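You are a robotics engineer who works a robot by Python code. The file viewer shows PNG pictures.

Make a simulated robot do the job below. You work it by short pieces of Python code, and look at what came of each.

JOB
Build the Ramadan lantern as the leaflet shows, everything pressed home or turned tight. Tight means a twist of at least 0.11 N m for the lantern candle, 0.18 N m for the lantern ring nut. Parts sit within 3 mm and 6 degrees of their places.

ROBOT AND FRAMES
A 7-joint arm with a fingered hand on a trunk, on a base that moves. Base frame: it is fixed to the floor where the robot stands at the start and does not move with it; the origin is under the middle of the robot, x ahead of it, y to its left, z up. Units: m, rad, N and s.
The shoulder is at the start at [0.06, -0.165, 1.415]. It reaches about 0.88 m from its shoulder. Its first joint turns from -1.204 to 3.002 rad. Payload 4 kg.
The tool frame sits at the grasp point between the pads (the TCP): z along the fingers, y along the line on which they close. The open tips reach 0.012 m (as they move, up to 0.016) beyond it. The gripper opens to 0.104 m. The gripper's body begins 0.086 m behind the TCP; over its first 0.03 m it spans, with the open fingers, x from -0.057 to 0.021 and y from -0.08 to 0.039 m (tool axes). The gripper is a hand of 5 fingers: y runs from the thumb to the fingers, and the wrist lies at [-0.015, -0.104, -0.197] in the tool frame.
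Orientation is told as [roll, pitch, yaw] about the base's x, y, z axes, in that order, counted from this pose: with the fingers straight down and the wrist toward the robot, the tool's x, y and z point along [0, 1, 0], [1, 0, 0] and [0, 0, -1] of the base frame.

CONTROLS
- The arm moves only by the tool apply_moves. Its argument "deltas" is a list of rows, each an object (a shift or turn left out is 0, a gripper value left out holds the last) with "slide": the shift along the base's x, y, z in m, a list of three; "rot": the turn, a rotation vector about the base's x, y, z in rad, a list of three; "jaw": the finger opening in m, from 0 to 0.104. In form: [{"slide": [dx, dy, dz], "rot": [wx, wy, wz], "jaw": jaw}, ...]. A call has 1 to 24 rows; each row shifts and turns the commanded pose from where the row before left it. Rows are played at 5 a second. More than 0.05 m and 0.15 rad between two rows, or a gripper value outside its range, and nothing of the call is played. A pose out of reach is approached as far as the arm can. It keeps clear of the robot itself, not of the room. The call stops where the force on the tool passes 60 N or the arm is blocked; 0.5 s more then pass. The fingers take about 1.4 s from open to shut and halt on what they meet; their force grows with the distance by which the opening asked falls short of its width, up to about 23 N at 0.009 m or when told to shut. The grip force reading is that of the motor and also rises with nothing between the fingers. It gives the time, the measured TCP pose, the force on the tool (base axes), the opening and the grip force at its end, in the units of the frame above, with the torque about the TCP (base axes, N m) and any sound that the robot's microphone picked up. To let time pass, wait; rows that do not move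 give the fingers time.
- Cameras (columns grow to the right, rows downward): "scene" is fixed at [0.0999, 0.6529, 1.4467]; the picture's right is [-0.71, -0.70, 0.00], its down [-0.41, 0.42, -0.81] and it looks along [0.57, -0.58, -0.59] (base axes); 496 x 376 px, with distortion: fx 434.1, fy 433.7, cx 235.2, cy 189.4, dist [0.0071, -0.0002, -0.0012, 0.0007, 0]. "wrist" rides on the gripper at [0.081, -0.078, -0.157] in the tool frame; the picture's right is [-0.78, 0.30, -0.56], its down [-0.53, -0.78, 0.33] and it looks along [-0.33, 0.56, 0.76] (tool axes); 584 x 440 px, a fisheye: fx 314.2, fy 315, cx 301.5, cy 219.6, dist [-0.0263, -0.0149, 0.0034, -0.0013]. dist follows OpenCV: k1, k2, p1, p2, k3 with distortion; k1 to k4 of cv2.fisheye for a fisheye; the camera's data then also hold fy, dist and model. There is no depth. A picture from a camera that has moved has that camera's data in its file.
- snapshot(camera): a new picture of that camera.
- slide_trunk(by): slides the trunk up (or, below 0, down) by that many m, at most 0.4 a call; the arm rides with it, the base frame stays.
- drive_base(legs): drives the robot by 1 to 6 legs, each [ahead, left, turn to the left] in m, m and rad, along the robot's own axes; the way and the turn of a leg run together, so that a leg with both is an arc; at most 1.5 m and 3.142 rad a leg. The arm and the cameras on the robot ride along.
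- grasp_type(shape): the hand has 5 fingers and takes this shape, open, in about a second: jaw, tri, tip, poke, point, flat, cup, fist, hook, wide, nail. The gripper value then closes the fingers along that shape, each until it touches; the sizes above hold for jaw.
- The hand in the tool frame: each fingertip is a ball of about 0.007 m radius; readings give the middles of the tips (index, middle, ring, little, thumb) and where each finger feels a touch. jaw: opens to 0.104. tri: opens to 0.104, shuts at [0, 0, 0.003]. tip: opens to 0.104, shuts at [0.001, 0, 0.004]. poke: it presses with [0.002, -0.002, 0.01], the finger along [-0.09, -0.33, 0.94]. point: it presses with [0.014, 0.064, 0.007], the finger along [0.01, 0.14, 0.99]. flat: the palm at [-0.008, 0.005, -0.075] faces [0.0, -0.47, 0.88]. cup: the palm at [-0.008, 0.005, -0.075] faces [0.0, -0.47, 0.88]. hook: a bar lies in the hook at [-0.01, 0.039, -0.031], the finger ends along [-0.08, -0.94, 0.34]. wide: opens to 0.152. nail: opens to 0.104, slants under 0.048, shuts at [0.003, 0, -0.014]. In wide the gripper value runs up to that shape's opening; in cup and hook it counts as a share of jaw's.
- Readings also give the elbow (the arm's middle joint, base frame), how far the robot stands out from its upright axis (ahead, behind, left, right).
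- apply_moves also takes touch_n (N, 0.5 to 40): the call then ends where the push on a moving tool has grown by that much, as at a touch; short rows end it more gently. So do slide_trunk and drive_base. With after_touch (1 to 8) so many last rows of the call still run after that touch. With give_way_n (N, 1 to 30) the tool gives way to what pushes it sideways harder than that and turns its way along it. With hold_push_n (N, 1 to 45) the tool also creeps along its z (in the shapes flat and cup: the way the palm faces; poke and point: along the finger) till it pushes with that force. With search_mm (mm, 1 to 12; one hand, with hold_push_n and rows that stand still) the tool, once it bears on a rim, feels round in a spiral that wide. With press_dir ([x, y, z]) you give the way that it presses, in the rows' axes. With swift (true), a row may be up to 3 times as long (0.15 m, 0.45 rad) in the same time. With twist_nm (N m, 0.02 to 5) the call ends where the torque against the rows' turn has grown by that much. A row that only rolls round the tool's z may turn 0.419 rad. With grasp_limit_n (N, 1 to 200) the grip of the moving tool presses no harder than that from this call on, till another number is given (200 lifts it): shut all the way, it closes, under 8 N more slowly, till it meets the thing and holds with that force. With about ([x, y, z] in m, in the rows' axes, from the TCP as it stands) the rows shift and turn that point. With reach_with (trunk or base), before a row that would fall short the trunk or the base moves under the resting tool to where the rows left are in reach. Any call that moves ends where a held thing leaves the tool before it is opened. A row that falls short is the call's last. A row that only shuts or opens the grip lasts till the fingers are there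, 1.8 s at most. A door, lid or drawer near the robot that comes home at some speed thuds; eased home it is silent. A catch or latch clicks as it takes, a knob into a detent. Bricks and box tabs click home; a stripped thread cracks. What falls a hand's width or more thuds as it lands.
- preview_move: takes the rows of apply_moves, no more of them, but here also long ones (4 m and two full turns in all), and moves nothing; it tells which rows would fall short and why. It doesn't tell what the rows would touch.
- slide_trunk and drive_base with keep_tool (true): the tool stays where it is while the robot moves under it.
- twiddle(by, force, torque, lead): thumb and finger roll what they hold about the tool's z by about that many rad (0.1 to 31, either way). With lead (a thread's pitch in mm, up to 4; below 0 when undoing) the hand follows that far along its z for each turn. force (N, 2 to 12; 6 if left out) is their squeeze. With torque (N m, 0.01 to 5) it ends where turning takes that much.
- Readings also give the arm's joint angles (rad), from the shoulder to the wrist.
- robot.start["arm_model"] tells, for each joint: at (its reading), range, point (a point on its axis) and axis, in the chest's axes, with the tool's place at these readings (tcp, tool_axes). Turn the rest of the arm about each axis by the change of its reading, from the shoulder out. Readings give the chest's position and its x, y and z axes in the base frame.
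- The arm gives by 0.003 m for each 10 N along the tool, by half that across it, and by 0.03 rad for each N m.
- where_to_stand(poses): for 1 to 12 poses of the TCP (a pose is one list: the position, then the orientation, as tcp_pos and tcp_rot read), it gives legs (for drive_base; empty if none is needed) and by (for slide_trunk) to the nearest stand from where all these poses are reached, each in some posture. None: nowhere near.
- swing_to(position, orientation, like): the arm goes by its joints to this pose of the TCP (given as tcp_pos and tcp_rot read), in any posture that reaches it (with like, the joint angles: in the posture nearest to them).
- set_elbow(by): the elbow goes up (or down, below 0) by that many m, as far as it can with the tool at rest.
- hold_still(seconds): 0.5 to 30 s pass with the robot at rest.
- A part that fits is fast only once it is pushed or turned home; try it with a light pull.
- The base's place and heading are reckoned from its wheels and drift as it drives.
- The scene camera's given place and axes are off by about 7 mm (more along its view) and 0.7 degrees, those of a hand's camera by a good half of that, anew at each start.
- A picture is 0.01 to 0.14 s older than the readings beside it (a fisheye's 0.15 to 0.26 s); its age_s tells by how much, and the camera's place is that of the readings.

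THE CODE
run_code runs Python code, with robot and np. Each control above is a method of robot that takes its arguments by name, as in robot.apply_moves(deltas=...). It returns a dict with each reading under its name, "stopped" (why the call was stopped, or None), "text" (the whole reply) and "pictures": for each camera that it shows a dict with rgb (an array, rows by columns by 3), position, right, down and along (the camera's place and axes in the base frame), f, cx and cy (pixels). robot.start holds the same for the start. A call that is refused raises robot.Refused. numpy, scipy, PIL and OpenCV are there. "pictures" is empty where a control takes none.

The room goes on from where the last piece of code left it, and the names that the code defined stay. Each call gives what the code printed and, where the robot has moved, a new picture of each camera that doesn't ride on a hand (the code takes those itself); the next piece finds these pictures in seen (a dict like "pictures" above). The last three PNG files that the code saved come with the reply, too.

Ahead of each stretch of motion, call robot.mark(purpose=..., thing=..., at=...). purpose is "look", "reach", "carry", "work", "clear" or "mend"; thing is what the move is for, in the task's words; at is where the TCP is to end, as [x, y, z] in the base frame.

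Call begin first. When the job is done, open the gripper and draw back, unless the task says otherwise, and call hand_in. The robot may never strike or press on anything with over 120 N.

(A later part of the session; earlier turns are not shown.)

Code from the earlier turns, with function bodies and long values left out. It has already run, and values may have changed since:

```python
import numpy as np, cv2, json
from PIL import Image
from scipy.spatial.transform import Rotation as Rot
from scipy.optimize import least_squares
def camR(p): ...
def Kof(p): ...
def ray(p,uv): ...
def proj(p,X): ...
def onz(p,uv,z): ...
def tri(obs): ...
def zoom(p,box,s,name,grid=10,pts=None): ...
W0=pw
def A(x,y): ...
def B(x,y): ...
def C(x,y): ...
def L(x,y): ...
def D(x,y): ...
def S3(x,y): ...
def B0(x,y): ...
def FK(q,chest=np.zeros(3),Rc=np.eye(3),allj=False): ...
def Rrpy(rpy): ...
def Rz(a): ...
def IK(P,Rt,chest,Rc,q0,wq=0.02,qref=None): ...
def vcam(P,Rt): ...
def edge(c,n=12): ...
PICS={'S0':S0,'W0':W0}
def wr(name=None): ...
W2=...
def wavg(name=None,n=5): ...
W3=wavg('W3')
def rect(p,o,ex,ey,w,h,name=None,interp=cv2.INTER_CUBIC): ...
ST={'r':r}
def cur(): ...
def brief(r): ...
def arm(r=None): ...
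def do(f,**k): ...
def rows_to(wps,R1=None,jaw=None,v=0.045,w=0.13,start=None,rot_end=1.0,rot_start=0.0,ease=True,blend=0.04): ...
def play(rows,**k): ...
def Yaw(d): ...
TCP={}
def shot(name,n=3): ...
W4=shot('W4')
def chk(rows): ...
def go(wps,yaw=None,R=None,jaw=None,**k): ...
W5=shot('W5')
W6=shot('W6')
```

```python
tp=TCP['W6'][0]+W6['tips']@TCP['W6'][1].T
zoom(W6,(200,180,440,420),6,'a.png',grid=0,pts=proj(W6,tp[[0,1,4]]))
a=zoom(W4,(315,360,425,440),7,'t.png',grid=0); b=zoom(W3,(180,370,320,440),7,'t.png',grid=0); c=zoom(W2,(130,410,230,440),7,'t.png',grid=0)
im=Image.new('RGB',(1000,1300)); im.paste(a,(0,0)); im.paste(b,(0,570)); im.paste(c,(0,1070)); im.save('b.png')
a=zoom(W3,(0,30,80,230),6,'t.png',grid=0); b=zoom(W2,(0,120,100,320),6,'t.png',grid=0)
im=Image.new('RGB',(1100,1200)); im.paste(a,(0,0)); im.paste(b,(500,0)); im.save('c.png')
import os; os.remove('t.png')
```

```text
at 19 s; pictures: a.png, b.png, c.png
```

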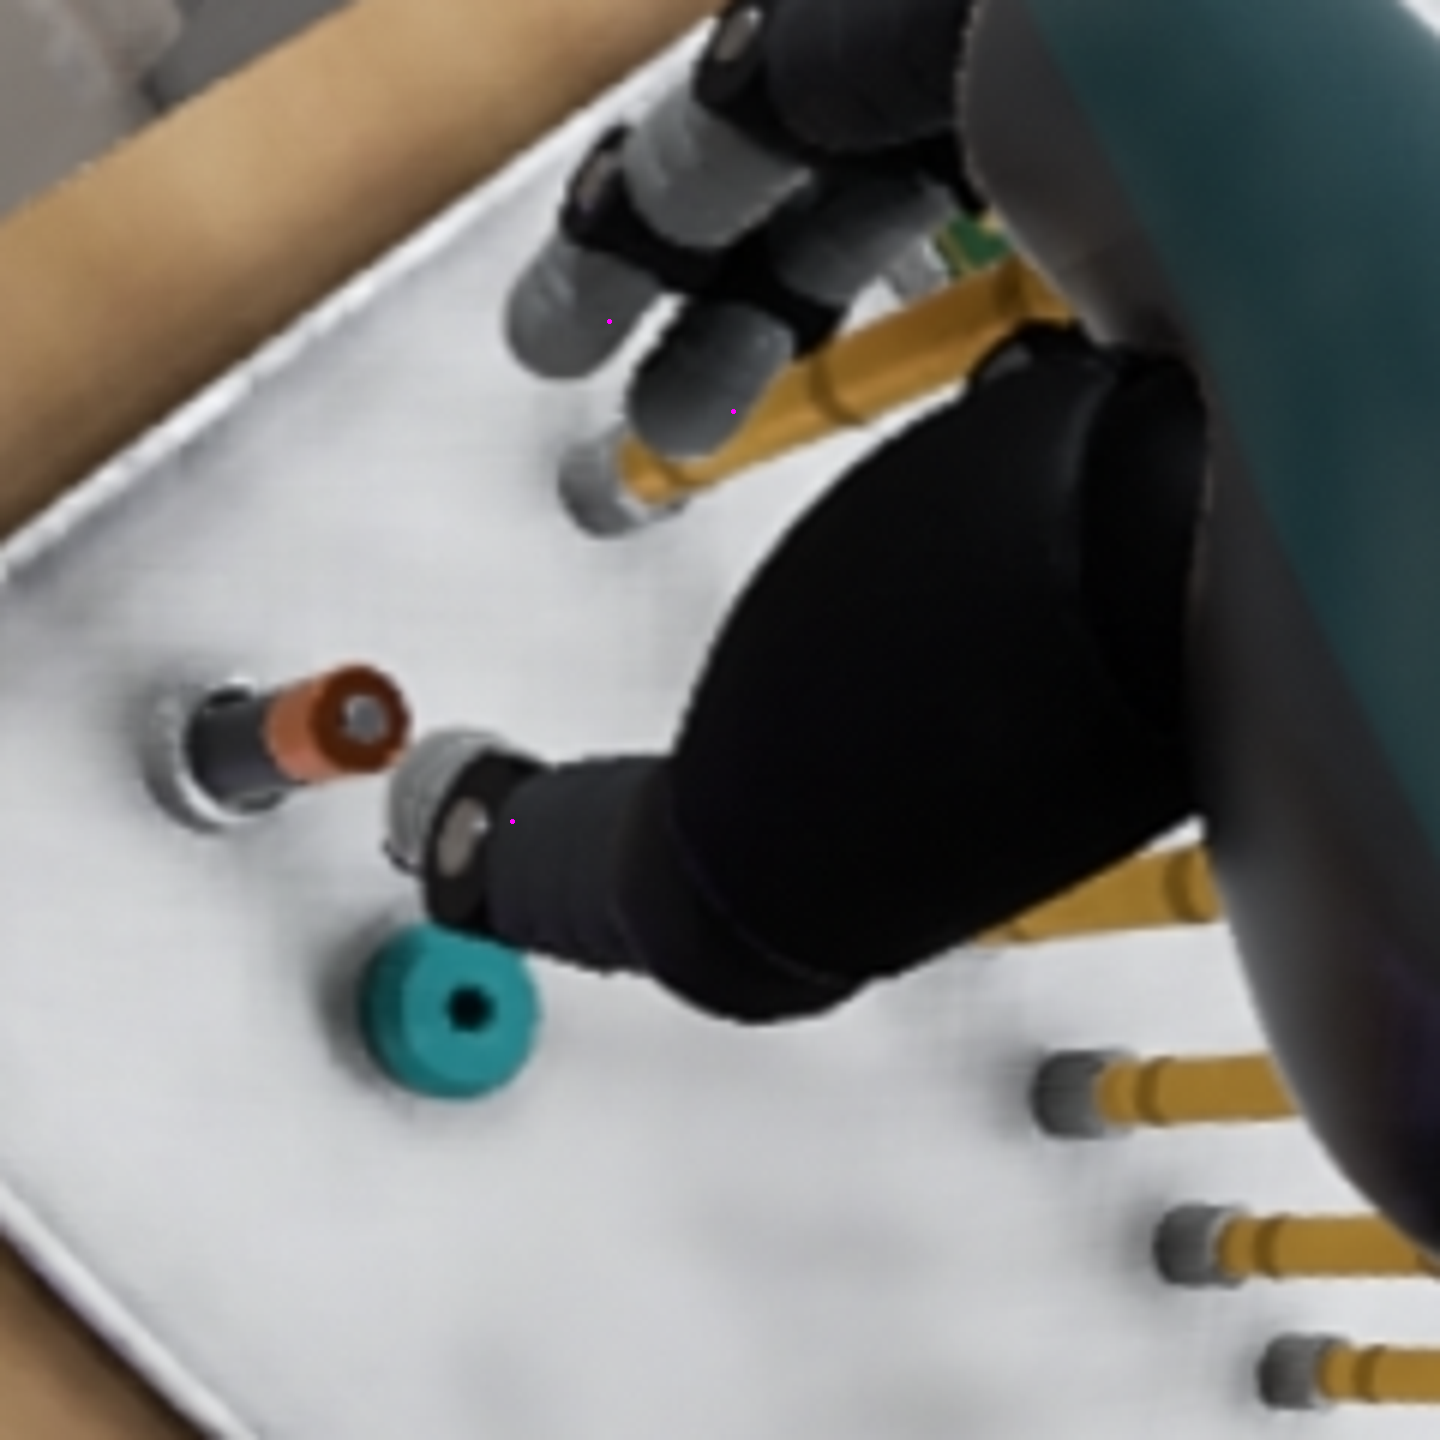

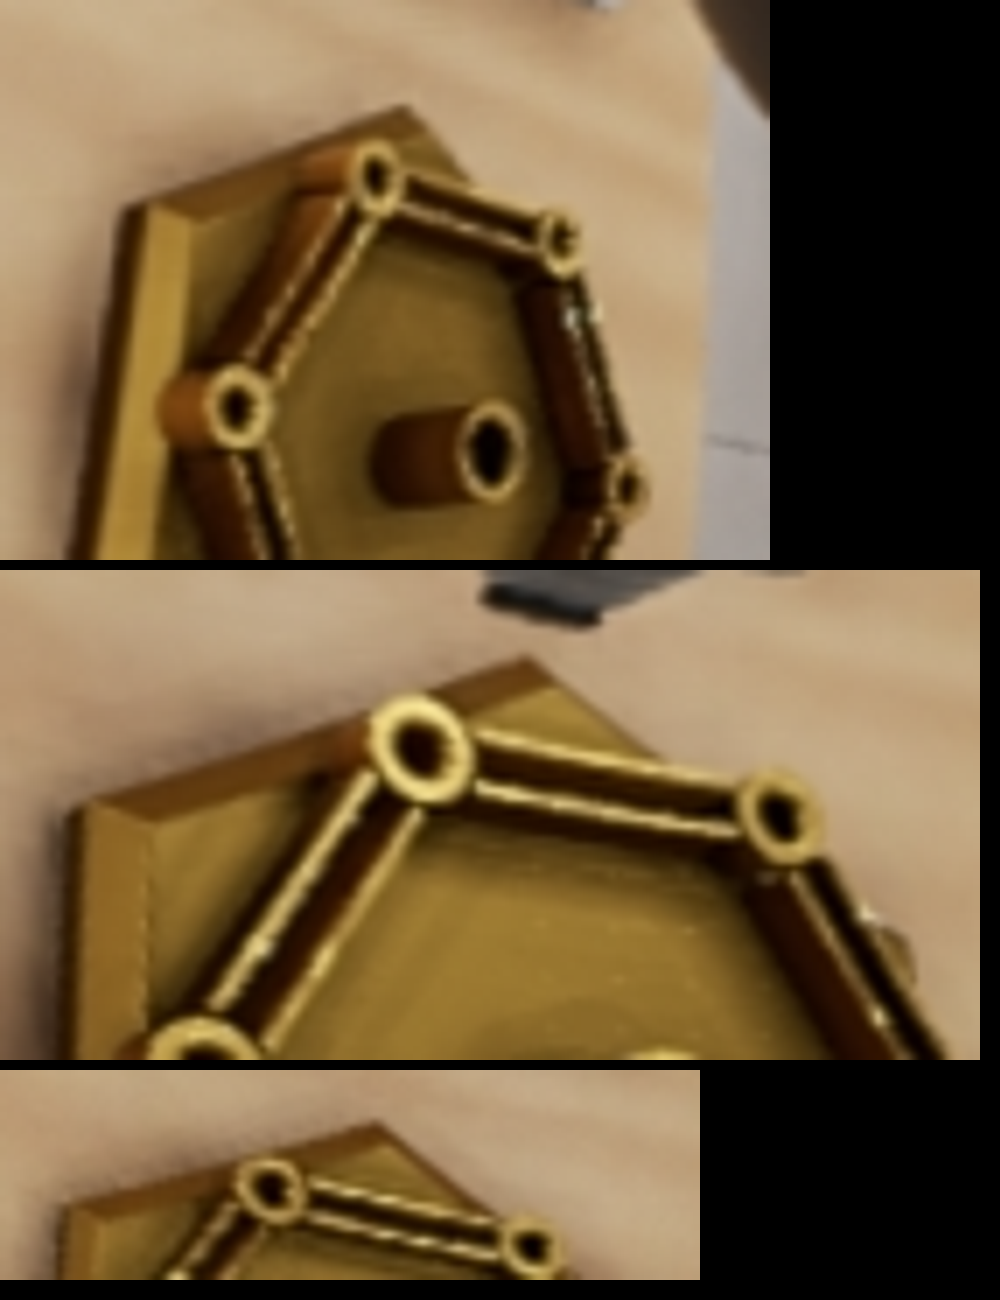

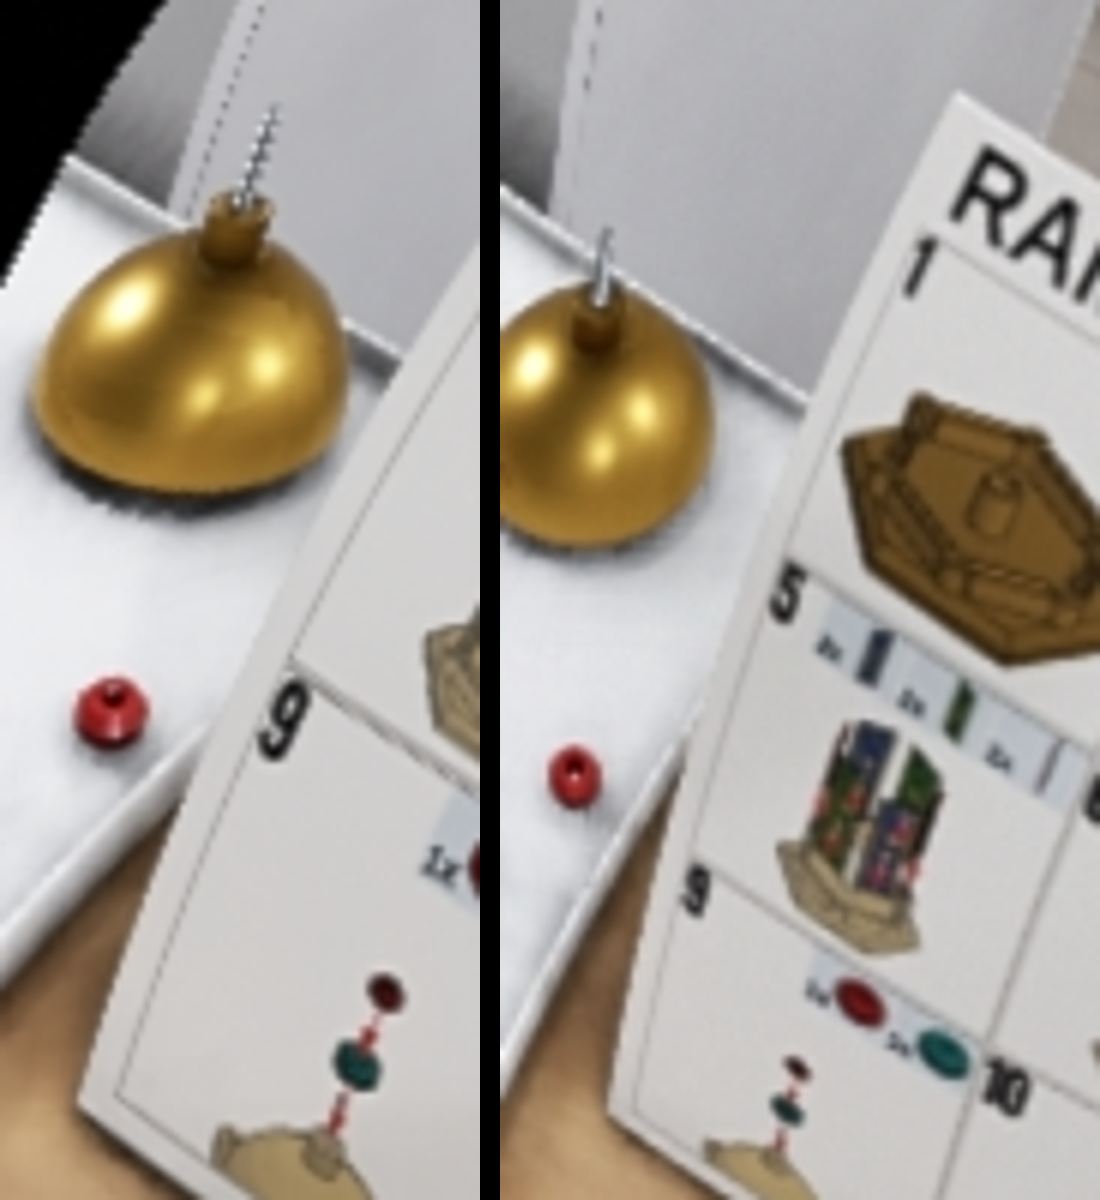

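```python
def Z(x0,y0,s,ox=0,oy=0): return lambda x,y:(x0+(x-ox)/s-.5,y0+(y-oy)/s-.5)
OBS=[]
def ob(view,f,**k):
    for n,xy in k.items(): OBS.append((view,n,np.array(f(*xy))))
ob('W5',Z(0,20,5),p1a=(523,293),p1b=(515,356),p1c=(507,411),p2a=(727,495),p2b=(712,553),p2c=(698,604),p3a=(975,733),p3b=(948,781),p3c=(925,823),
   p1L=(506,105),p1R=(620,209),p2L=(707,293),p2R=(855,430),p3L=(966,538),p3R=(1138,695),r0=(960,490),r1=(1133,412),r2=(1325,520),r3=(1375,711),r4=(1220,820),teal=(66,1044),wick=(752,210),
   t1=(176,320),t2=(301,482),t3=(473,676))
ob('W5',Z(60,170,5),p4a=(949,233),p4b=(908,266),p4c=(871,295),p5a=(1218,469),p5b=(1165,490),p5c=(1118,508),p4L=(964,63),p4R=(1141,224),t4=(392,150),t5=(645,386),t6=(912,614),flame=(175,963))
ob('W4',Z(0,0,6),p3a=(155,407),p3b=(146,484),p3c=(138,555),p4a=(338,560),p4b=(327,641),p4c=(316,714),p5a=(580,750),p5b=(560,828),p5c=(543,897),p6a=(877,975),p6b=(846,1045),p6c=(819,1107),
   p3R=(249,276),p4L=(323,335),p4R=(458,433),p5L=(557,517),p5R=(731,638),p6L=(858,737),p6R=(1066,886),r0=(265,359),r1=(446,293),r2=(623,358),r3=(639,498),r4=(443,584),r5=(242,507),red=(1129,948),t6=(87,627),rodtop=(1239,340),rodbase=(1187,420))
ob('W6',Z(200,180,6),batt=(366,718),teal=(469,1008))
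ob('W4',Z(315,360,7),s5=(377,178),s0=(560,238),s4=(239,407),s1=(626,487),ctr=(491,450))
ob('W3',Z(180,370,7,0,570),s5=(420,749),s0=(781,816))
ob('W2',Z(130,410,7,0,1070),s5=(272,1190),s0=(531,1246))
ob('W3',Z(0,30,6),red=(113,692),rodtop=(273,105),rodbase=(241,205),leafBL=(78,1102))
ob('W2',Z(0,120,6,500,0),red=(575,767),rodtop=(606,231),rodbase=(599,298),leafBL=(608,1115),leafTL=(957,90))
ob('W4',Z(0,0,2.5),leafBL=(490,576),leafTL=(882,113))
ob('W5',Z(0,0,2.5),leafTL=(1327,516),rodtop=(962,382))
ob('S0',A,batt=(853,1109),teal=(976,1073),flame=(1346,771),p1a=(477,778),p1b=(490,822),p1c=(502,863),p2a=(653,644),p2b=(662,688),p2c=(671,731),p3a=(810,524),p3b=(816,566),p3c=(822,608),p4a=(950,415),p4b=(954,457),p5a=(1076,318),p5b=(1078,359),p6a=(1190,228),p6b=(1191,268),p6c=(1192,306),
   r1=(440,565),r2=(531,456),r3=(700,429),r5=(715,616),r0=(531,648),wick=(331,718),t1=(634,790),t2=(759,686),t3=(873,593),t4=(977,506),t5=(1075,428),t6=(1166,355))
ob('S0',D,ctr=(553,305),s0=(372,217),s1=(675,232),s2=(855,355),s3=(735,483),s4=(415,478),s5=(243,330))
ob('S0',L,leafTL=(130,390),leafBL=(505,1218))
ob('W0',B,batt=(343,270),teal=(443,438),flame=(898,723),p2a=(759,130),p2b=(728,167),p2c=(698,204),p3a=(931,240),p3b=(897,275),p3c=(864,309),p6a=(1376,574),p6b=(1341,601),p6c=(1306,627),rodtop=(1290,215))
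ob('W0',C,leafTL=(597,58),leafBL=(103,682))
TIPOBS=[(W6['tips'][i],np.array(Z(200,180,6)(*xy))) for i,xy in ((0,(565,320)),(1,(686,401)),(4,(456,798)))]
def corr(p,c):
    q=dict(p); R=camR(p); q['position']=np.array(p['position'])+R@c[:3]; R2=R@Rot.from_rotvec(c[3:6]).as_matrix()
    q['right'],q['down'],q['along']=R2.T; return q
def wcorr(p,c):
    q=dict(p); Rw=Rot.from_rotvec(c[3:6]).as_matrix(); q['position']=p['position']+c[:3]; q['right'],q['down'],q['along']=(Rw@camR(p)).T; return q
toolcam=dict(W0); toolcam['position']=np.array([0.081,-0.078,-0.157])
def BA(verbose=True,tipw=1.0):
    global CW,CS,PT,toolcam,VC
    # nominal camera in the tool frame
    ts=[];Rs=[]
    for n,(P,R) in TCP.items():
        ts.append(R.T@(PICS[n]['position']-P)); Rs.append(R.T@camR(PICS[n]))
    toolcam=dict(W0); toolcam['position']=np.median(ts,0); toolcam['right'],toolcam['down'],toolcam['along']=Rot.from_matrix(Rs).mean().as_matrix().T
    names=sorted({n for v,n,_ in OBS if sum(1 for v2,n2,_ in OBS if n2==n)>=2})
    views=sorted({v for v,_,_ in OBS if v!='S0'})
    X0=np.array([tri([(PICS[v],uv) for v,m,uv in OBS if m==n])[0] for n in names])
    byv={v:([names.index(n) for v2,n,_ in OBS if v2==v and n in names],np.array([uv for v2,n,uv in OBS if v2==v and n in names])) for v in views+['S0']}
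    nv=len(views)
    def f(x):
        cw,cs=x[:6],x[6:12]; vc=x[12:12+6*nv].reshape(nv,6); X=x[12+6*nv:].reshape(-1,3); res=[]
        for v,(ii,uv) in byv.items():
            p=corr(PICS[v],cs) if v=='S0' else wcorr(corr(PICS[v],cw),vc[views.index(v)])
            res.append(((proj(p,X[ii])-uv)/0.35).ravel())
        tc=corr(toolcam,cw)
        for t,uv in TIPOBS: res.append((proj(tc,t)-uv)*tipw)
        res+= [cw[:3]/0.004,cw[3:]/0.007,cs[:3]/0.008,cs[3:]/0.012]
        for i,v in enumerate(views):
            res.append(vc[i]/([.006,.006,.002,.002,.002,.008] if v=='W0' else [.0004]*3+[.001]*3))
        return np.concatenate(res)
    s=least_squares(f,np.r_[np.zeros(12+6*nv),X0.ravel()],loss='soft_l1',f_scale=2,x_scale=0.001)
    x=s.x; CW,CS=x[:6],x[6:12]; VC=dict(zip(views,x[12:12+6*nv].reshape(nv,6))); PT=dict(zip(names,x[12+6*nv:].reshape(-1,3)))
    cov=np.linalg.inv(s.jac.T@s.jac); sd=np.sqrt(np.diag(cov))
    print('CW',CW,'sd',sd[:6]); print('CS',CS)
    print('cam in tool',corr(toolcam,CW)['position'])
    for v,(ii,uv) in byv.items():
        p=corr(PICS[v],CS) if v=='S0' else wcorr(corr(PICS[v],CW),VC[v])
        e=np.linalg.norm(proj(p,np.array([PT[names[i]] for i in ii]))-uv,axis=1)
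        print(v,'rms %.2f'%np.sqrt(np.mean(e**2)),[(names[i],round(a,1)) for i,a in zip(ii,e) if a>0.9], VC.get(v))
    print('tips',[(proj(corr(toolcam,CW),t)-uv).round(1) for t,uv in TIPOBS])
    if verbose:
        for n in names: print(n,PT[n])
BA()
```

```text
CW [ 0.0024  0.003  -0.0021  0.0039  0.0054 -0.0042] sd [0.0005 0.0007 0.002  0.0025 0.0019 0.0013]
CS [-0.0024  0.003   0.0063  0.011   0.0131 -0.007 ]
cam in tool [ 0.0782 -0.0809 -0.1582]
W0 rms 0.39 [] [-0.0061 -0.0005  0.0001  0.0015 -0.0002 -0.0058]
W2 rms 0.43 [] [ 0.0001 -0.0001 -0.0003 -0.0001  0.0007 -0.0003]
W3 rms 0.19 [] [ 0.0001 -0.0002  0.0002 -0.0004 -0.0006  0.0003]
W4 rms 0.26 [] [-0.0001  0.0003  0.0002 -0.     -0.001  -0.    ]
W5 rms 0.19 [] [-0.0002  0.0001 -0.0001  0.0001  0.0009 -0.    ]
W6 rms 0.09 [] [ 0.     -0.      0.0001 -0.0001 -0.0001 -0.    ]
S0 rms 0.28 [] None
tips [array([-0.5, -1.2]), array([-0. ,  0.2]), array([0.7, 1. ])]
batt [0.5459 0.4189 0.7902]
ctr [ 0.7291 -0.3784  0.7778]
flame [0.5525 0.2106 0.7719]
leafBL [ 0.8221 -0.0158  0.7426]
leafTL [0.9715 0.0049 1.0037]
p1a [0.7193 0.4365 0.8132]
p1b [0.7195 0.4362 0.7922]
p1c [0.7192 0.4361 0.7727]
p2a [0.7331 0.3631 0.8127]
p2b [0.7333 0.3629 0.792 ]
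p2c [0.7333 0.363  0.7718]
p3R [0.754  0.2693 0.8529]
p3a [0.7463 0.2897 0.8128]
p3b [0.7466 0.2896 0.7922]
p3c [0.7468 0.2896 0.7719]
p4L [0.7581 0.2384 0.8545]
p4R [0.767  0.1956 0.8543]
p4a [0.7594 0.2164 0.814 ]
p4b [0.7601 0.2164 0.7926]
p4c [0.7604 0.2166 0.772 ]
p5a [0.7726 0.1432 0.8151]
p5b [0.7728 0.1432 0.7942]
p5c [0.7727 0.1432 0.7747]
p6a [0.7859 0.0704 0.8152]
p6b [0.7859 0.0704 0.7948]
p6c [0.7861 0.0705 0.7747]
r0 [0.8258 0.3679 0.7508]
r1 [0.8925 0.3682 0.7503]
r2 [0.9244 0.3095 0.7516]
r3 [0.8901 0.2523 0.7523]
r4 [0.8247 0.2529 0.7513]
r5 [0.7909 0.3101 0.7518]
red [0.8999 0.0636 0.7513]
rodbase [1.0075 0.1679 0.8039]
rodtop [1.0022 0.1644 0.8368]
s0 [ 0.7905 -0.3975  0.7692]
s1 [ 0.7462 -0.4554  0.7593]
s4 [ 0.7175 -0.315   0.7656]
s5 [ 0.7775 -0.3322  0.7701]
t1 [0.6319 0.425  0.8659]
t2 [0.6405 0.3752 0.8668]
t3 [0.6497 0.3262 0.8672]
t4 [0.6587 0.277  0.8679]
t5 [0.6676 0.2281 0.868 ]
t6 [0.677  0.1782 0.8673]
teal [0.5568 0.3693 0.7517]
wick [0.7958 0.4508 0.7947]
at 19 s; pictures: none, as the robot has not moved
```

```python
def cc(p): return corr(p,CS) if p['model']!='fisheye' else corr(p,CW)
def tips(r=None):
    r=r or ST['r']; print('   tips',r['fingertips'])
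robot.mark(purpose='reach',thing='battery',at=[0.5459,0.4189,0.783])
r=go([[0.5459,0.4189,0.812],[0.5459,0.4189,0.783]],yaw=35,v=0.02,blend=0.01); arm()
W7=shot('W7')
print('batt from W7',onz(cc(W7),proj(cc(W7),PT['batt']),0.7902))
zoom(W7,(220,180,380,340),7,'a.png',grid=10,pts=proj(cc(W7),[PT['batt'],PT['teal']]))
```

```text
t 20.3 pos [0.545, 0.4196, 0.7816] rot [-0.1  0.2 35. ] F [0.0, -0.2, 0.2] T [0.0, -0.01, 0.02] gap 0.0395 ff 0.1 stop None
   > joints allow a turn about the tool's z of: [0.698, -3.491]
   q [0.745, 0.072, -1.398, 1.726, 0.138, -1.566, 1.257] elb [0.5627, 0.0437, 0.9386] chest [0.2272, 0.0797, 1.1845]
batt from W7 [0.5459 0.4189 0.7902]
at 20 s; pictures: scene, a.png
```

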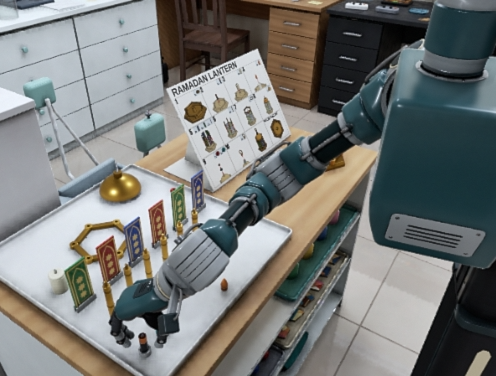

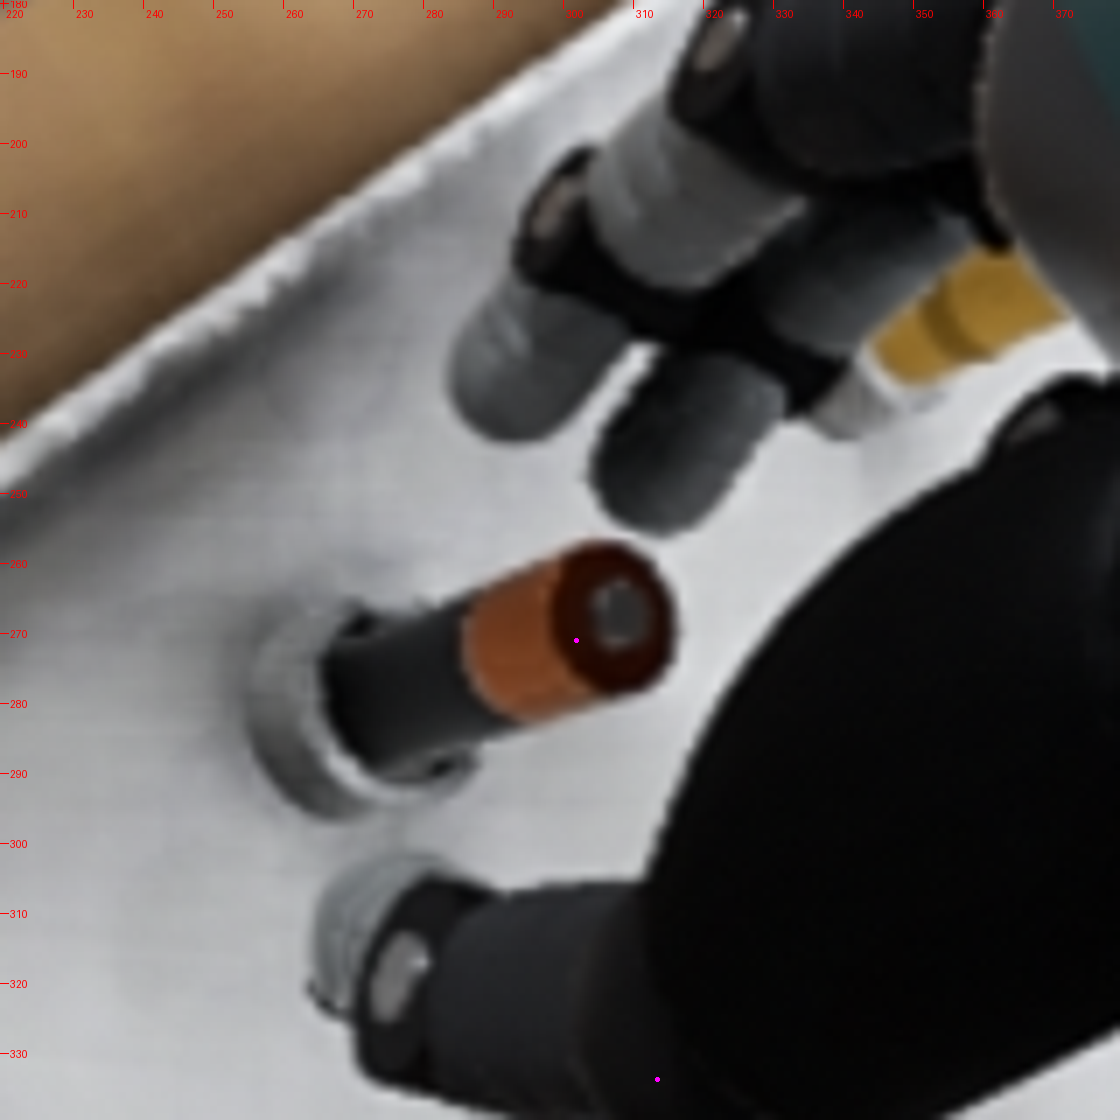

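```python
for n,(P,R) in TCP.items():
    print(n,R.T@(PICS[n]['position']-P),Rot.from_matrix(camR(toolcam).T@R.T@camR(PICS[n])).as_rotvec(),PICS[n]['age_s'])
for i in range(3):
    s=robot.snapshot(camera='wrist'); p=s['pictures']['wrist']; print(p['position'],p['along'],s['taken'])
print(W7['position'],W7['along'])
f7=Z(220,180,7)
print(tri([(cc(W7),f7(621,613)),(cc(W6),Z(200,180,6)(366,718))]))
print(onz(cc(W7),f7(621,613),0.7902),onz(cc(W7),f7(621,613),0.795))
print(onz(cc(W6),Z(200,180,6)(366,718),0.795))
a=zoom(seen['scene'],(100,300,190,376),12,'a.png',grid=10,pts=proj(cc(seen['scene']),np.vstack([TCP['W7'][0]+W7['tips']@TCP['W7'][1].T,PT['batt']])))
```

```text
W3 [ 0.0803 -0.0788 -0.156 ] [ 0.0001  0.0012 -0.0003] 0.219
W4 [ 0.0811 -0.0774 -0.1565] [-0.0001  0.001   0.0006] 0.223
W5 [ 0.0815 -0.0772 -0.1571] [-0.0012 -0.0004 -0.0008] 0.211
W6 [ 0.0809 -0.0795 -0.1547] [ 0.0012 -0.0018  0.0005] 0.221
W7 [ 0.0808 -0.0778 -0.1572] [ 0.0016  0.0016 -0.0022] 0.223
[0.4351 0.4418 0.9389] [ 0.6471  0.0434 -0.7612] 
[0.4351 0.4418 0.9389] [ 0.6471  0.0434 -0.7612] 
[0.4351 0.4418 0.9389] [ 0.6471  0.0434 -0.7612] 
[0.4351 0.4418 0.9389] [ 0.6471  0.0434 -0.7612]
(array([0.5347, 0.4216, 0.8119]), [[-0.0, -0.0], [0.0, 0.0]])
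[0.5515 0.4189 0.7902] [0.5478 0.4195 0.795 ]
[0.5433 0.4195 0.795 ]
at 20 s; pictures: a.png
```

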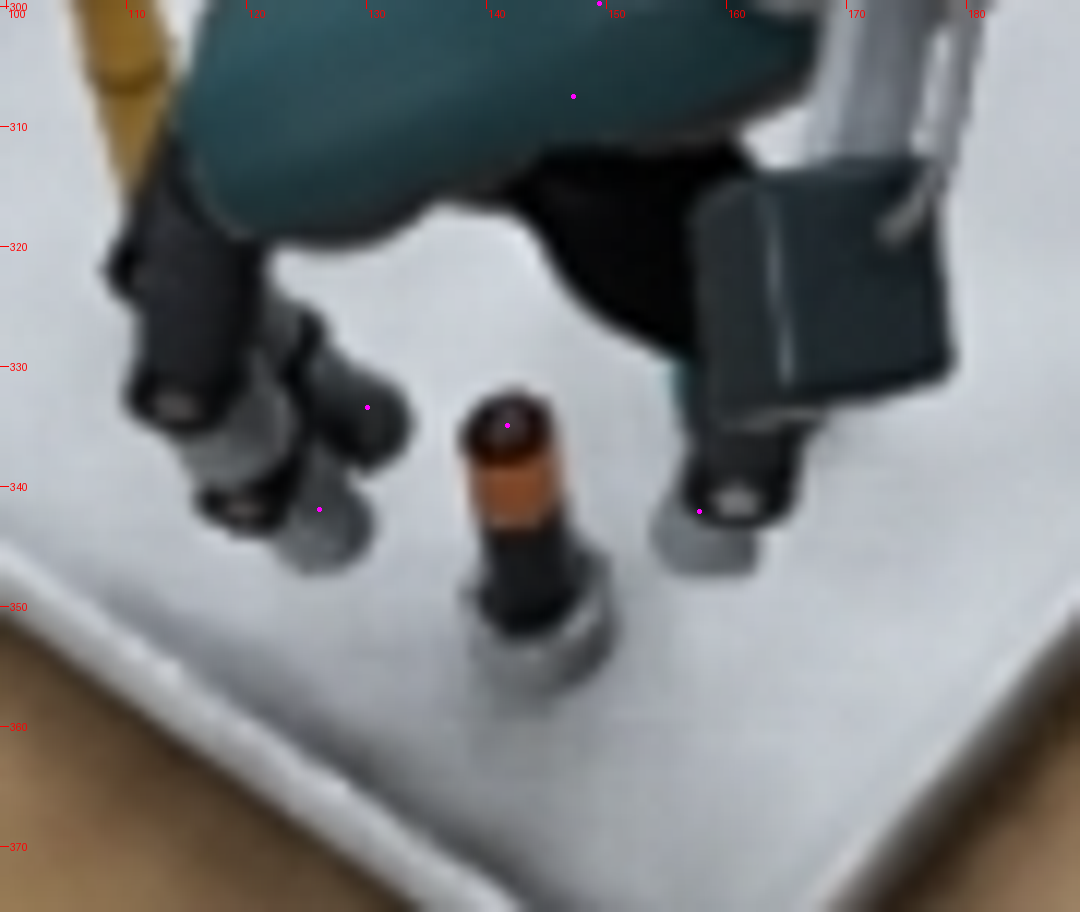

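```python
a=zoom(W6,(0,0,300,440),2.6,'a.png',grid=20); b=zoom(W7,(0,0,300,440),2.6,'a.png',grid=20)
im=Image.new('RGB',(1560,1144)); im.paste(a,(0,0)); im.paste(b,(780,0)); im.save('a.png')
# warp W6 to W7 through planes
def warp(pa,pb,z):
    gx,gy=np.meshgrid(np.arange(584),np.arange(440)); X=onz(pb,np.c_[gx.ravel(),gy.ravel()],z)
    uv=proj(pa,X).astype(np.float32).reshape(440,584,2); return cv2.remap(pa['rgb'],uv[...,0],uv[...,1],cv2.INTER_CUBIC)
out=[]
for z in (0.0,0.742):
    w_=warp(cc(W6),cc(W7),z); g1=cv2.cvtColor(w_,cv2.COLOR_RGB2GRAY); g2=cv2.cvtColor(W7['rgb'],cv2.COLOR_RGB2GRAY)
    out.append(cv2.resize(np.dstack([g1,g2,g2])[:,:330],None,fx=2.4,fy=2.4,interpolation=cv2.INTER_CUBIC))
Image.fromarray(np.hstack(out)).save('b.png')
```

```text
at 20 s; pictures: a.png, b.png
```

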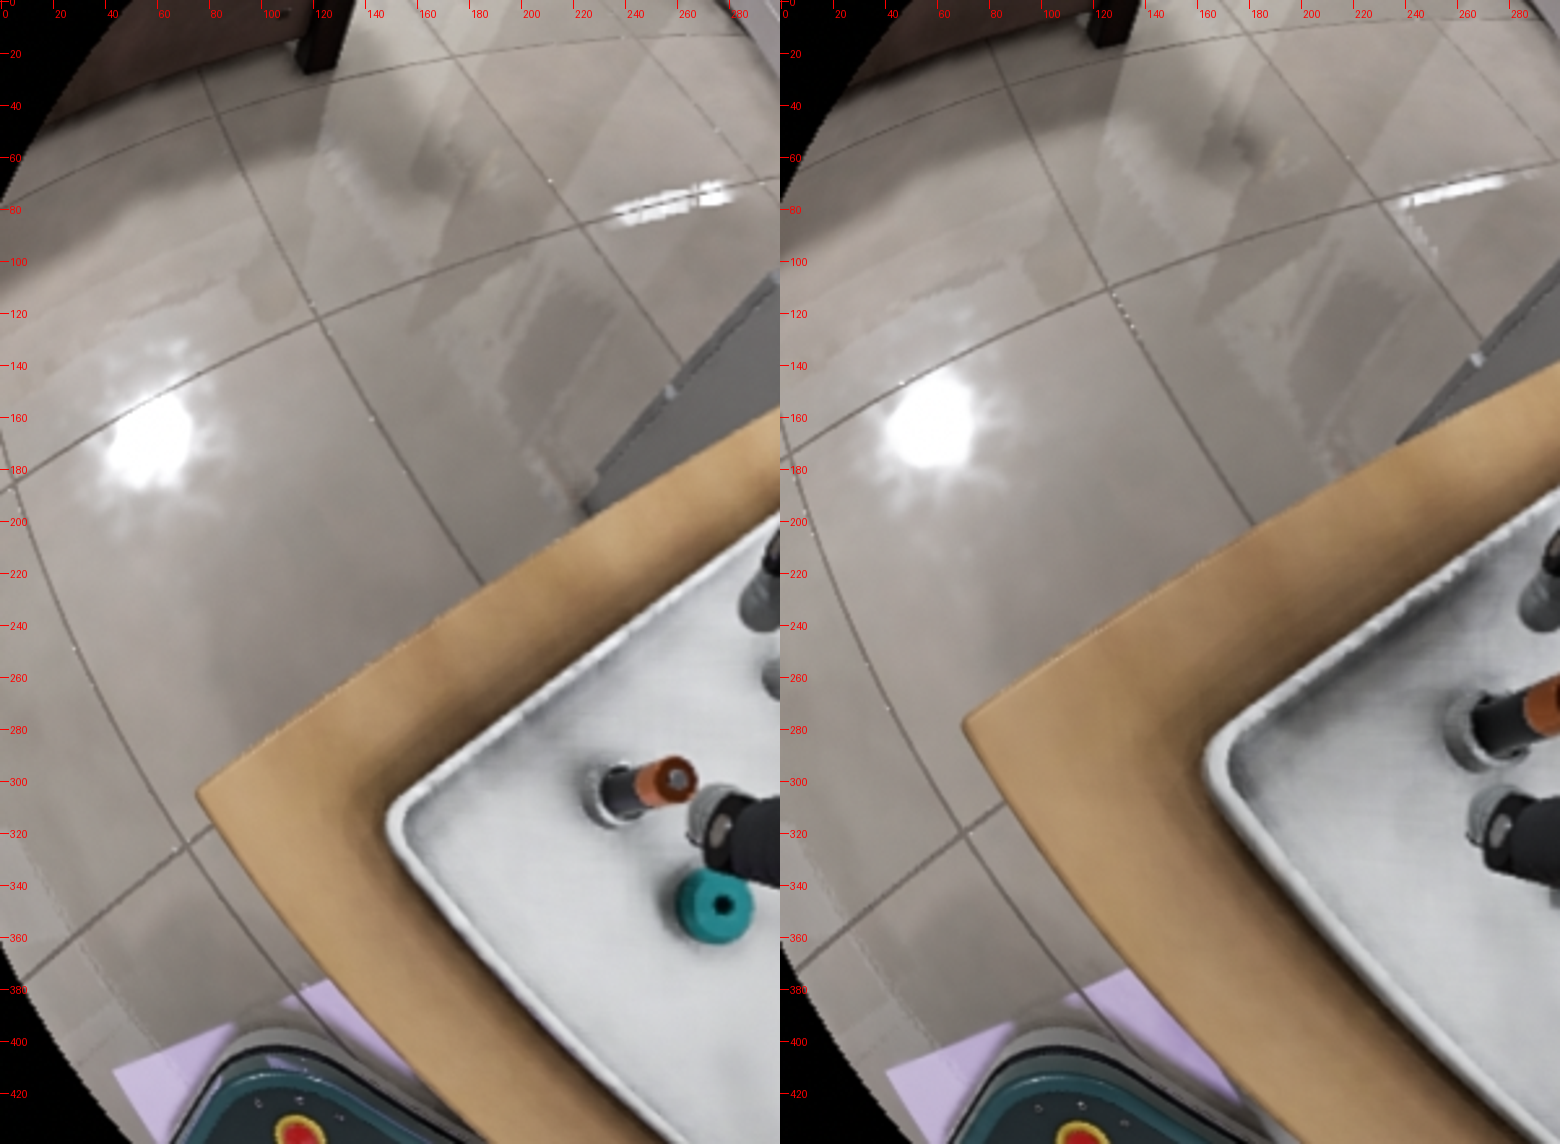

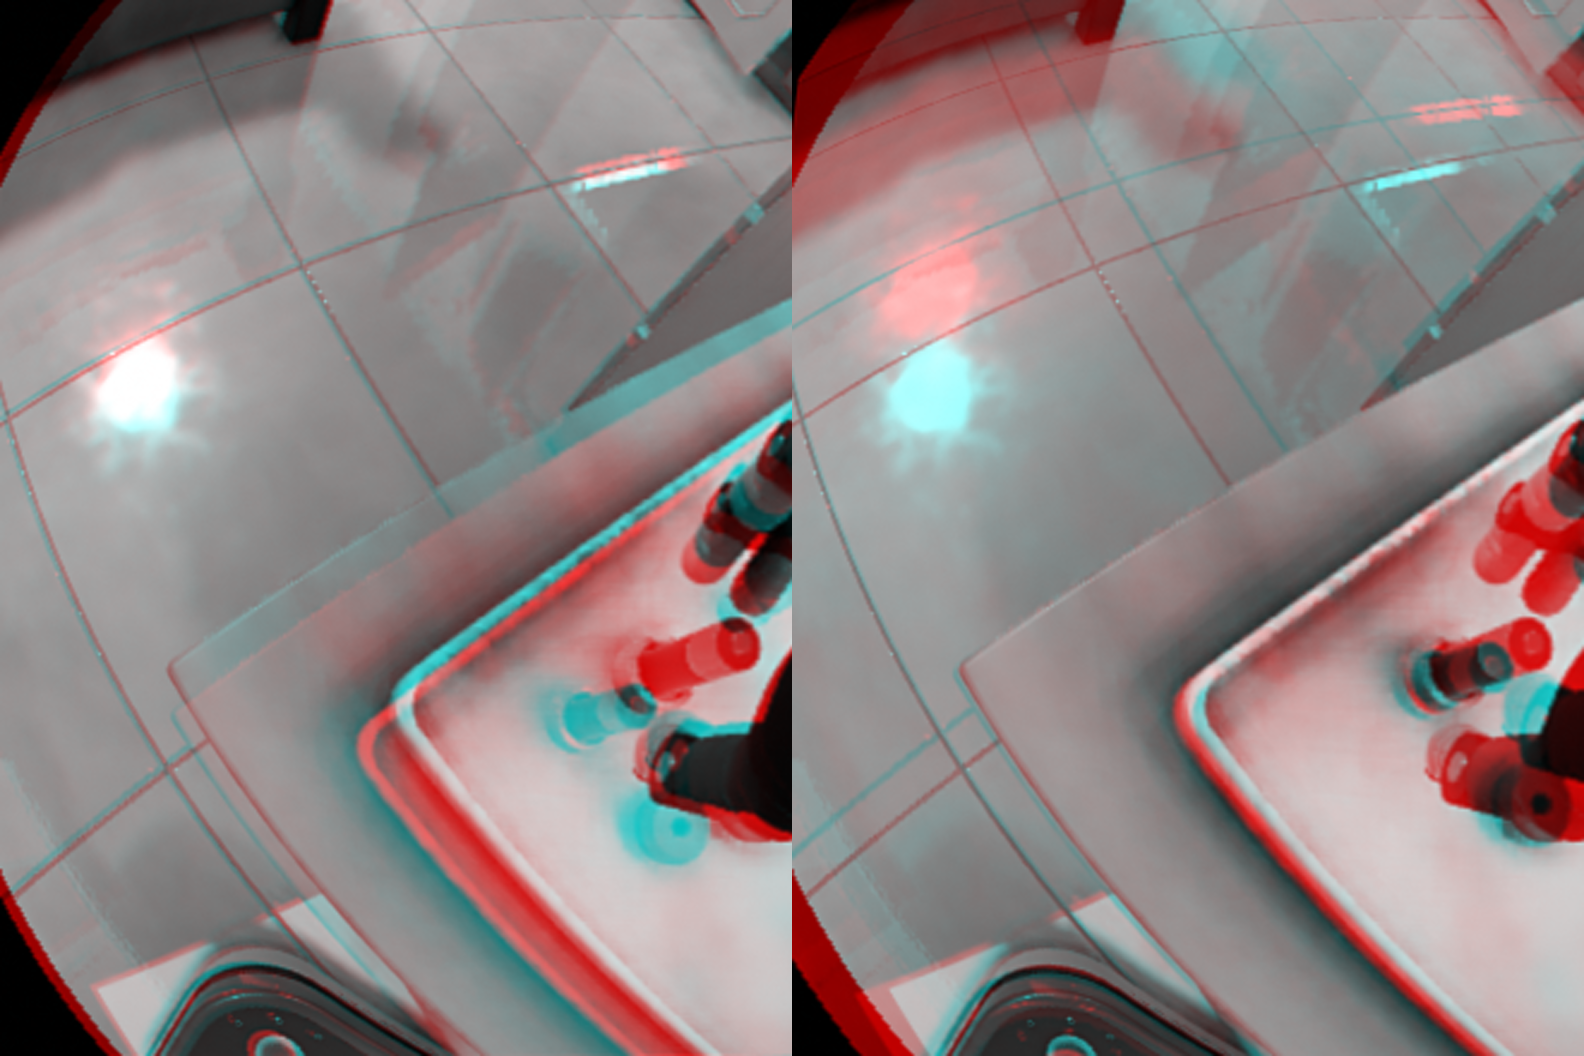

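```python
W7b=wavg('W7b',3)
g1=cv2.cvtColor(W7['rgb'],cv2.COLOR_RGB2GRAY).astype(np.float32); g2=cv2.cvtColor(W7b['rgb'],cv2.COLOR_RGB2GRAY).astype(np.float32)
print(cv2.phaseCorrelate(g1[240:310,240:320].copy(),g2[240:310,240:320].copy()))
print(W7b['position'],W7['position'])
print(ST['r']['joint angles'],ST['r']['chest position'],ST['r']['chest axes'])
r=ST['r']; P,R=FK(r['joint angles'],np.array(r['chest position']),np.array(r['chest axes']).T); print(P,r['tcp_pos'])
zoom(W7b,(220,180,380,340),7,'a.png',grid=10)
```

```text
((0.012682178941872735, -0.01828769531697816), 0.9997887019481924)
[0.4351 0.4418 0.9389] [0.4351 0.4418 0.9389]
[0.745, 0.072, -1.398, 1.726, 0.138, -1.566, 1.257] [0.2272, 0.0797, 1.1845] [[0.9122, 0.4097, -0.0021], [-0.4097, 0.9122, 0.0006], [0.0022, 0.0003, 1.0]]
[0.5435 0.4185 0.7805] [0.545, 0.4196, 0.7816]
at 20 s; pictures: a.png
```

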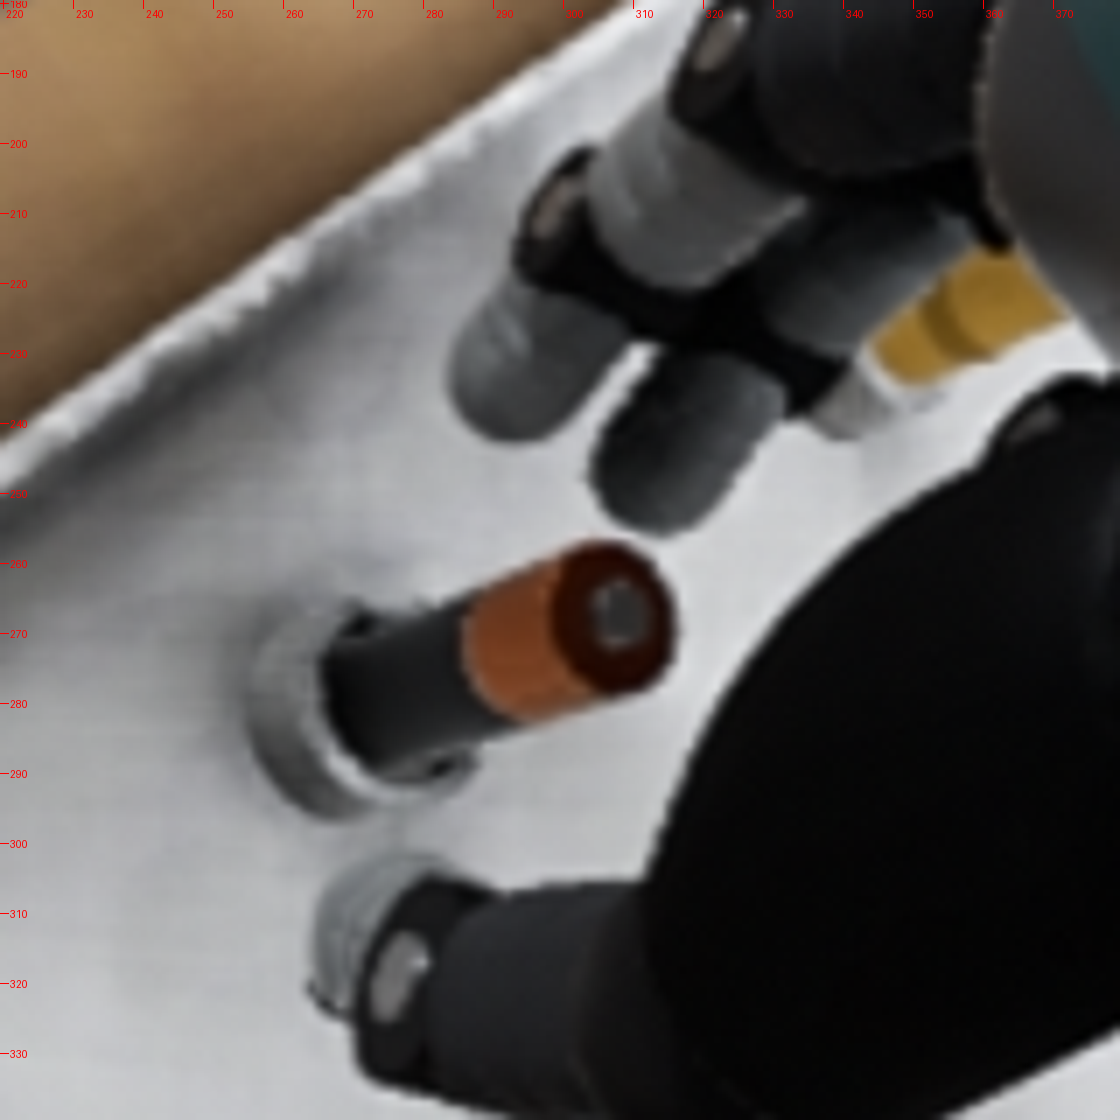

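```python
ob('W6',Z(0,0,2.6),f1=(217,115),f2=(321,319),f3=(580,226),f4=(457,57),f5=(188,846),f6=(15,483),tc=(197,793))
ob('W7',Z(0,0,2.6,780,0),f1=(1006,86),f2=(1109,289),f3=(1365,205),f4=(1243,36),f5=(964,835),f6=(790,455),tc=(963,724))
ob('W7',f7,batt=(621,613))
ZPRI={n:(0.0,0.003) for n in ('f1','f2','f3','f4','f5','f6')}
import inspect
def BA(verbose=True,tipw=1.0,sp=0.001,sr=0.002):
    global CW,CS,PT,VC
    names=sorted({n for v,n,_ in OBS if sum(1 for v2,n2,_ in OBS if n2==n)>=2})
    views=sorted({v for v,_,_ in OBS if v!='S0'})
    X0=np.array([PT[n] if n in PT else (onz(*[(PICS[v],uv) for v,m,uv in OBS if m==n][0],ZPRI[n][0]) if n in ZPRI else tri([(cc(PICS[v]),uv) for v,m,uv in OBS if m==n])[0]) for n in names])
    byv={v:([names.index(n) for v2,n,_ in OBS if v2==v and n in names],np.array([uv for v2,n,uv in OBS if v2==v and n in names])) for v in views+['S0']}
    nv=len(views)
    def f(x):
        cw,cs=x[:6],x[6:12]; vc=x[12:12+6*nv].reshape(nv,6); X=x[12+6*nv:].reshape(-1,3); res=[]
        for v,(ii,uv) in byv.items():
            if not ii: continue
            p=corr(PICS[v],cs) if v=='S0' else wcorr(corr(PICS[v],cw),vc[views.index(v)])
            res.append(((proj(p,X[ii])-uv)/0.35).ravel())
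        tc=corr(toolcam,cw)
        for t,uv in TIPOBS: res.append((proj(tc,t)-uv)*tipw)
        res+= [cw[:3]/0.004,cw[3:]/0.007,cs[:3]/0.008,cs[3:]/0.012]
        res.append(np.array([(X[names.index(n),2]-z)/s_ for n,(z,s_) in ZPRI.items() if n in names]))
        for i,v in enumerate(views):
            res.append(vc[i]/([.006,.006,.002,.002,.002,.008] if v=='W0' else [sp]*3+[sr]*3))
        return np.concatenate(res)
    s=least_squares(f,np.r_[CW,CS,np.zeros(6*nv),X0.ravel()],loss='soft_l1',f_scale=2,x_scale=0.001)
    x=s.x; CW,CS=x[:6],x[6:12]; VC=dict(zip(views,x[12:12+6*nv].reshape(nv,6))); PT=dict(zip(names,x[12+6*nv:].reshape(-1,3)))
    cov=np.linalg.inv(s.jac.T@s.jac); sd=np.sqrt(np.diag(cov))
    print('CW',CW,'sd',sd[:6]); print('CS',CS)
    print('cam in tool',corr(toolcam,CW)['position'])
    for v,(ii,uv) in byv.items():
        if not ii: continue
        p=corr(PICS[v],CS) if v=='S0' else wcorr(corr(PICS[v],CW),VC[v])
        e=np.linalg.norm(proj(p,np.array([PT[names[i]] for i in ii])).reshape(-1,2)-uv,axis=1)
        print(v,'rms %.2f'%np.sqrt(np.mean(e**2)),[(names[i],round(a,1)) for i,a in zip(ii,e) if a>0.9], VC.get(v))
    print('tips',[(proj(corr(toolcam,CW),t)-uv).round(1) for t,uv in TIPOBS])
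    if verbose:
        for n in (names if verbose is True else verbose): print(n,PT[n])
toolcam['position']=np.array([0.081,-0.078,-0.157])
BA(['batt','teal','tc','f1','f2','f5','t1','t6','r0','red','ctr','s0','s5','flame','wick'])
def toolpose(p):
    R=camR(p)@camR(toolcam).T; return p['position']-R@toolcam['position'],R
def intool(name,X):
    p=wcorr(corr(PICS[name],CW),VC[name]); tc=corr(toolcam,CW)
    return tc['position']+camR(tc)@camR(p).T@(np.array(X)-p['position'])
print(intool('W7',PT['batt']))
```

```text
CW [ 0.0025  0.003  -0.0045  0.0044  0.0037 -0.0011] sd [0.0006 0.0009 0.0023 0.0032 0.0024 0.002 ]
CS [-0.0021  0.0006  0.007   0.0096  0.0133 -0.0048]
cam in tool [ 0.079  -0.0821 -0.1608]
W0 rms 0.40 [] [-0.0041 -0.0006  0.0007  0.0014 -0.     -0.0061]
W2 rms 0.38 [] [ 0.0003 -0.0005 -0.0012  0.0002  0.0014 -0.0005]
W3 rms 0.14 [] [ 0.0001 -0.0002  0.0003  0.     -0.0007  0.001 ]
W4 rms 0.24 [] [-0.0003  0.001   0.0005 -0.001  -0.0019 -0.0002]
W5 rms 0.19 [] [-0.0002  0.0001  0.0006 -0.0004  0.0006 -0.    ]
W6 rms 0.69 [('f3', np.float64(1.6))] [ 0.0012  0.0006  0.001  -0.0041 -0.0008  0.0009]
W7 rms 0.73 [('f3', np.float64(1.6))] [-0.001  -0.0008 -0.0017  0.004   0.0005 -0.0009]
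S0 rms 0.26 [] None
tips [array([-0.6, -0.8]), array([-0.3,  0.4]), array([1.1, 0.3])]
batt [0.5442 0.4193 0.7954]
teal [0.5554 0.3699 0.7561]
tc [0.4204 0.4773 0.7429]
f1 [0.6439 1.6316 0.0003]
f2 [0.7407 1.1233 0.0002]
f5 [ 0.3231  0.5195 -0.    ]
t1 [0.6303 0.4249 0.8698]
t6 [0.675  0.179  0.8704]
r0 [0.8233 0.368  0.7551]
red [0.897  0.0649 0.7546]
ctr [ 0.7264 -0.3753  0.7799]
s0 [ 0.7877 -0.3943  0.7715]
s5 [ 0.7748 -0.3295  0.7723]
flame [0.551  0.2118 0.7757]
wick [0.7935 0.4506 0.799 ]
[ 0.0001 -0.0002 -0.0152]
at 20 s; pictures: none, as the robot has not moved
```

```python
r=do(robot.hold_still,seconds=0.5); arm()
W7c=wavg('W7c',3)
g2=cv2.cvtColor(W7c['rgb'],cv2.COLOR_RGB2GRAY).astype(np.float32)
print(cv2.phaseCorrelate(g1[240:310,240:320].copy(),g2[240:310,240:320].copy()))
print(W7c['position'],W7['position'],toolpose(W7c)[0],Rot.from_matrix(camR(W7c)@camR(W7).T).as_rotvec())
tc=corr(toolcam,CW)
zoom(W7c,(220,180,380,340),7,'a.png',grid=10,pts=proj(tc,[[0,0,z] for z in np.arange(-0.02,0.041,0.005)]))
```

```text
t 20.8 pos [0.545, 0.4196, 0.7817] rot [-0.1  0.2 35. ] F [0.0, -0.5, 0.1] T [-0.04, 0.01, 0.0] gap 0.0395 ff 0.1 stop None
   > mean force: [-0.33, 0.2, 0.43]
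   q [0.747, 0.072, -1.398, 1.726, 0.138, -1.566, 1.257] elb [0.5636, 0.0467, 0.936] chest [0.2272, 0.0798, 1.1845]
((-0.7369380779990067, 0.20372577666069702), 0.8047456549273597)
[0.4351 0.442  0.9389] [0.4351 0.4418 0.9389] [0.5457 0.4197 0.7822] [-0.0009 -0.0004  0.0001]
at 21 s; pictures: scene, a.png
```

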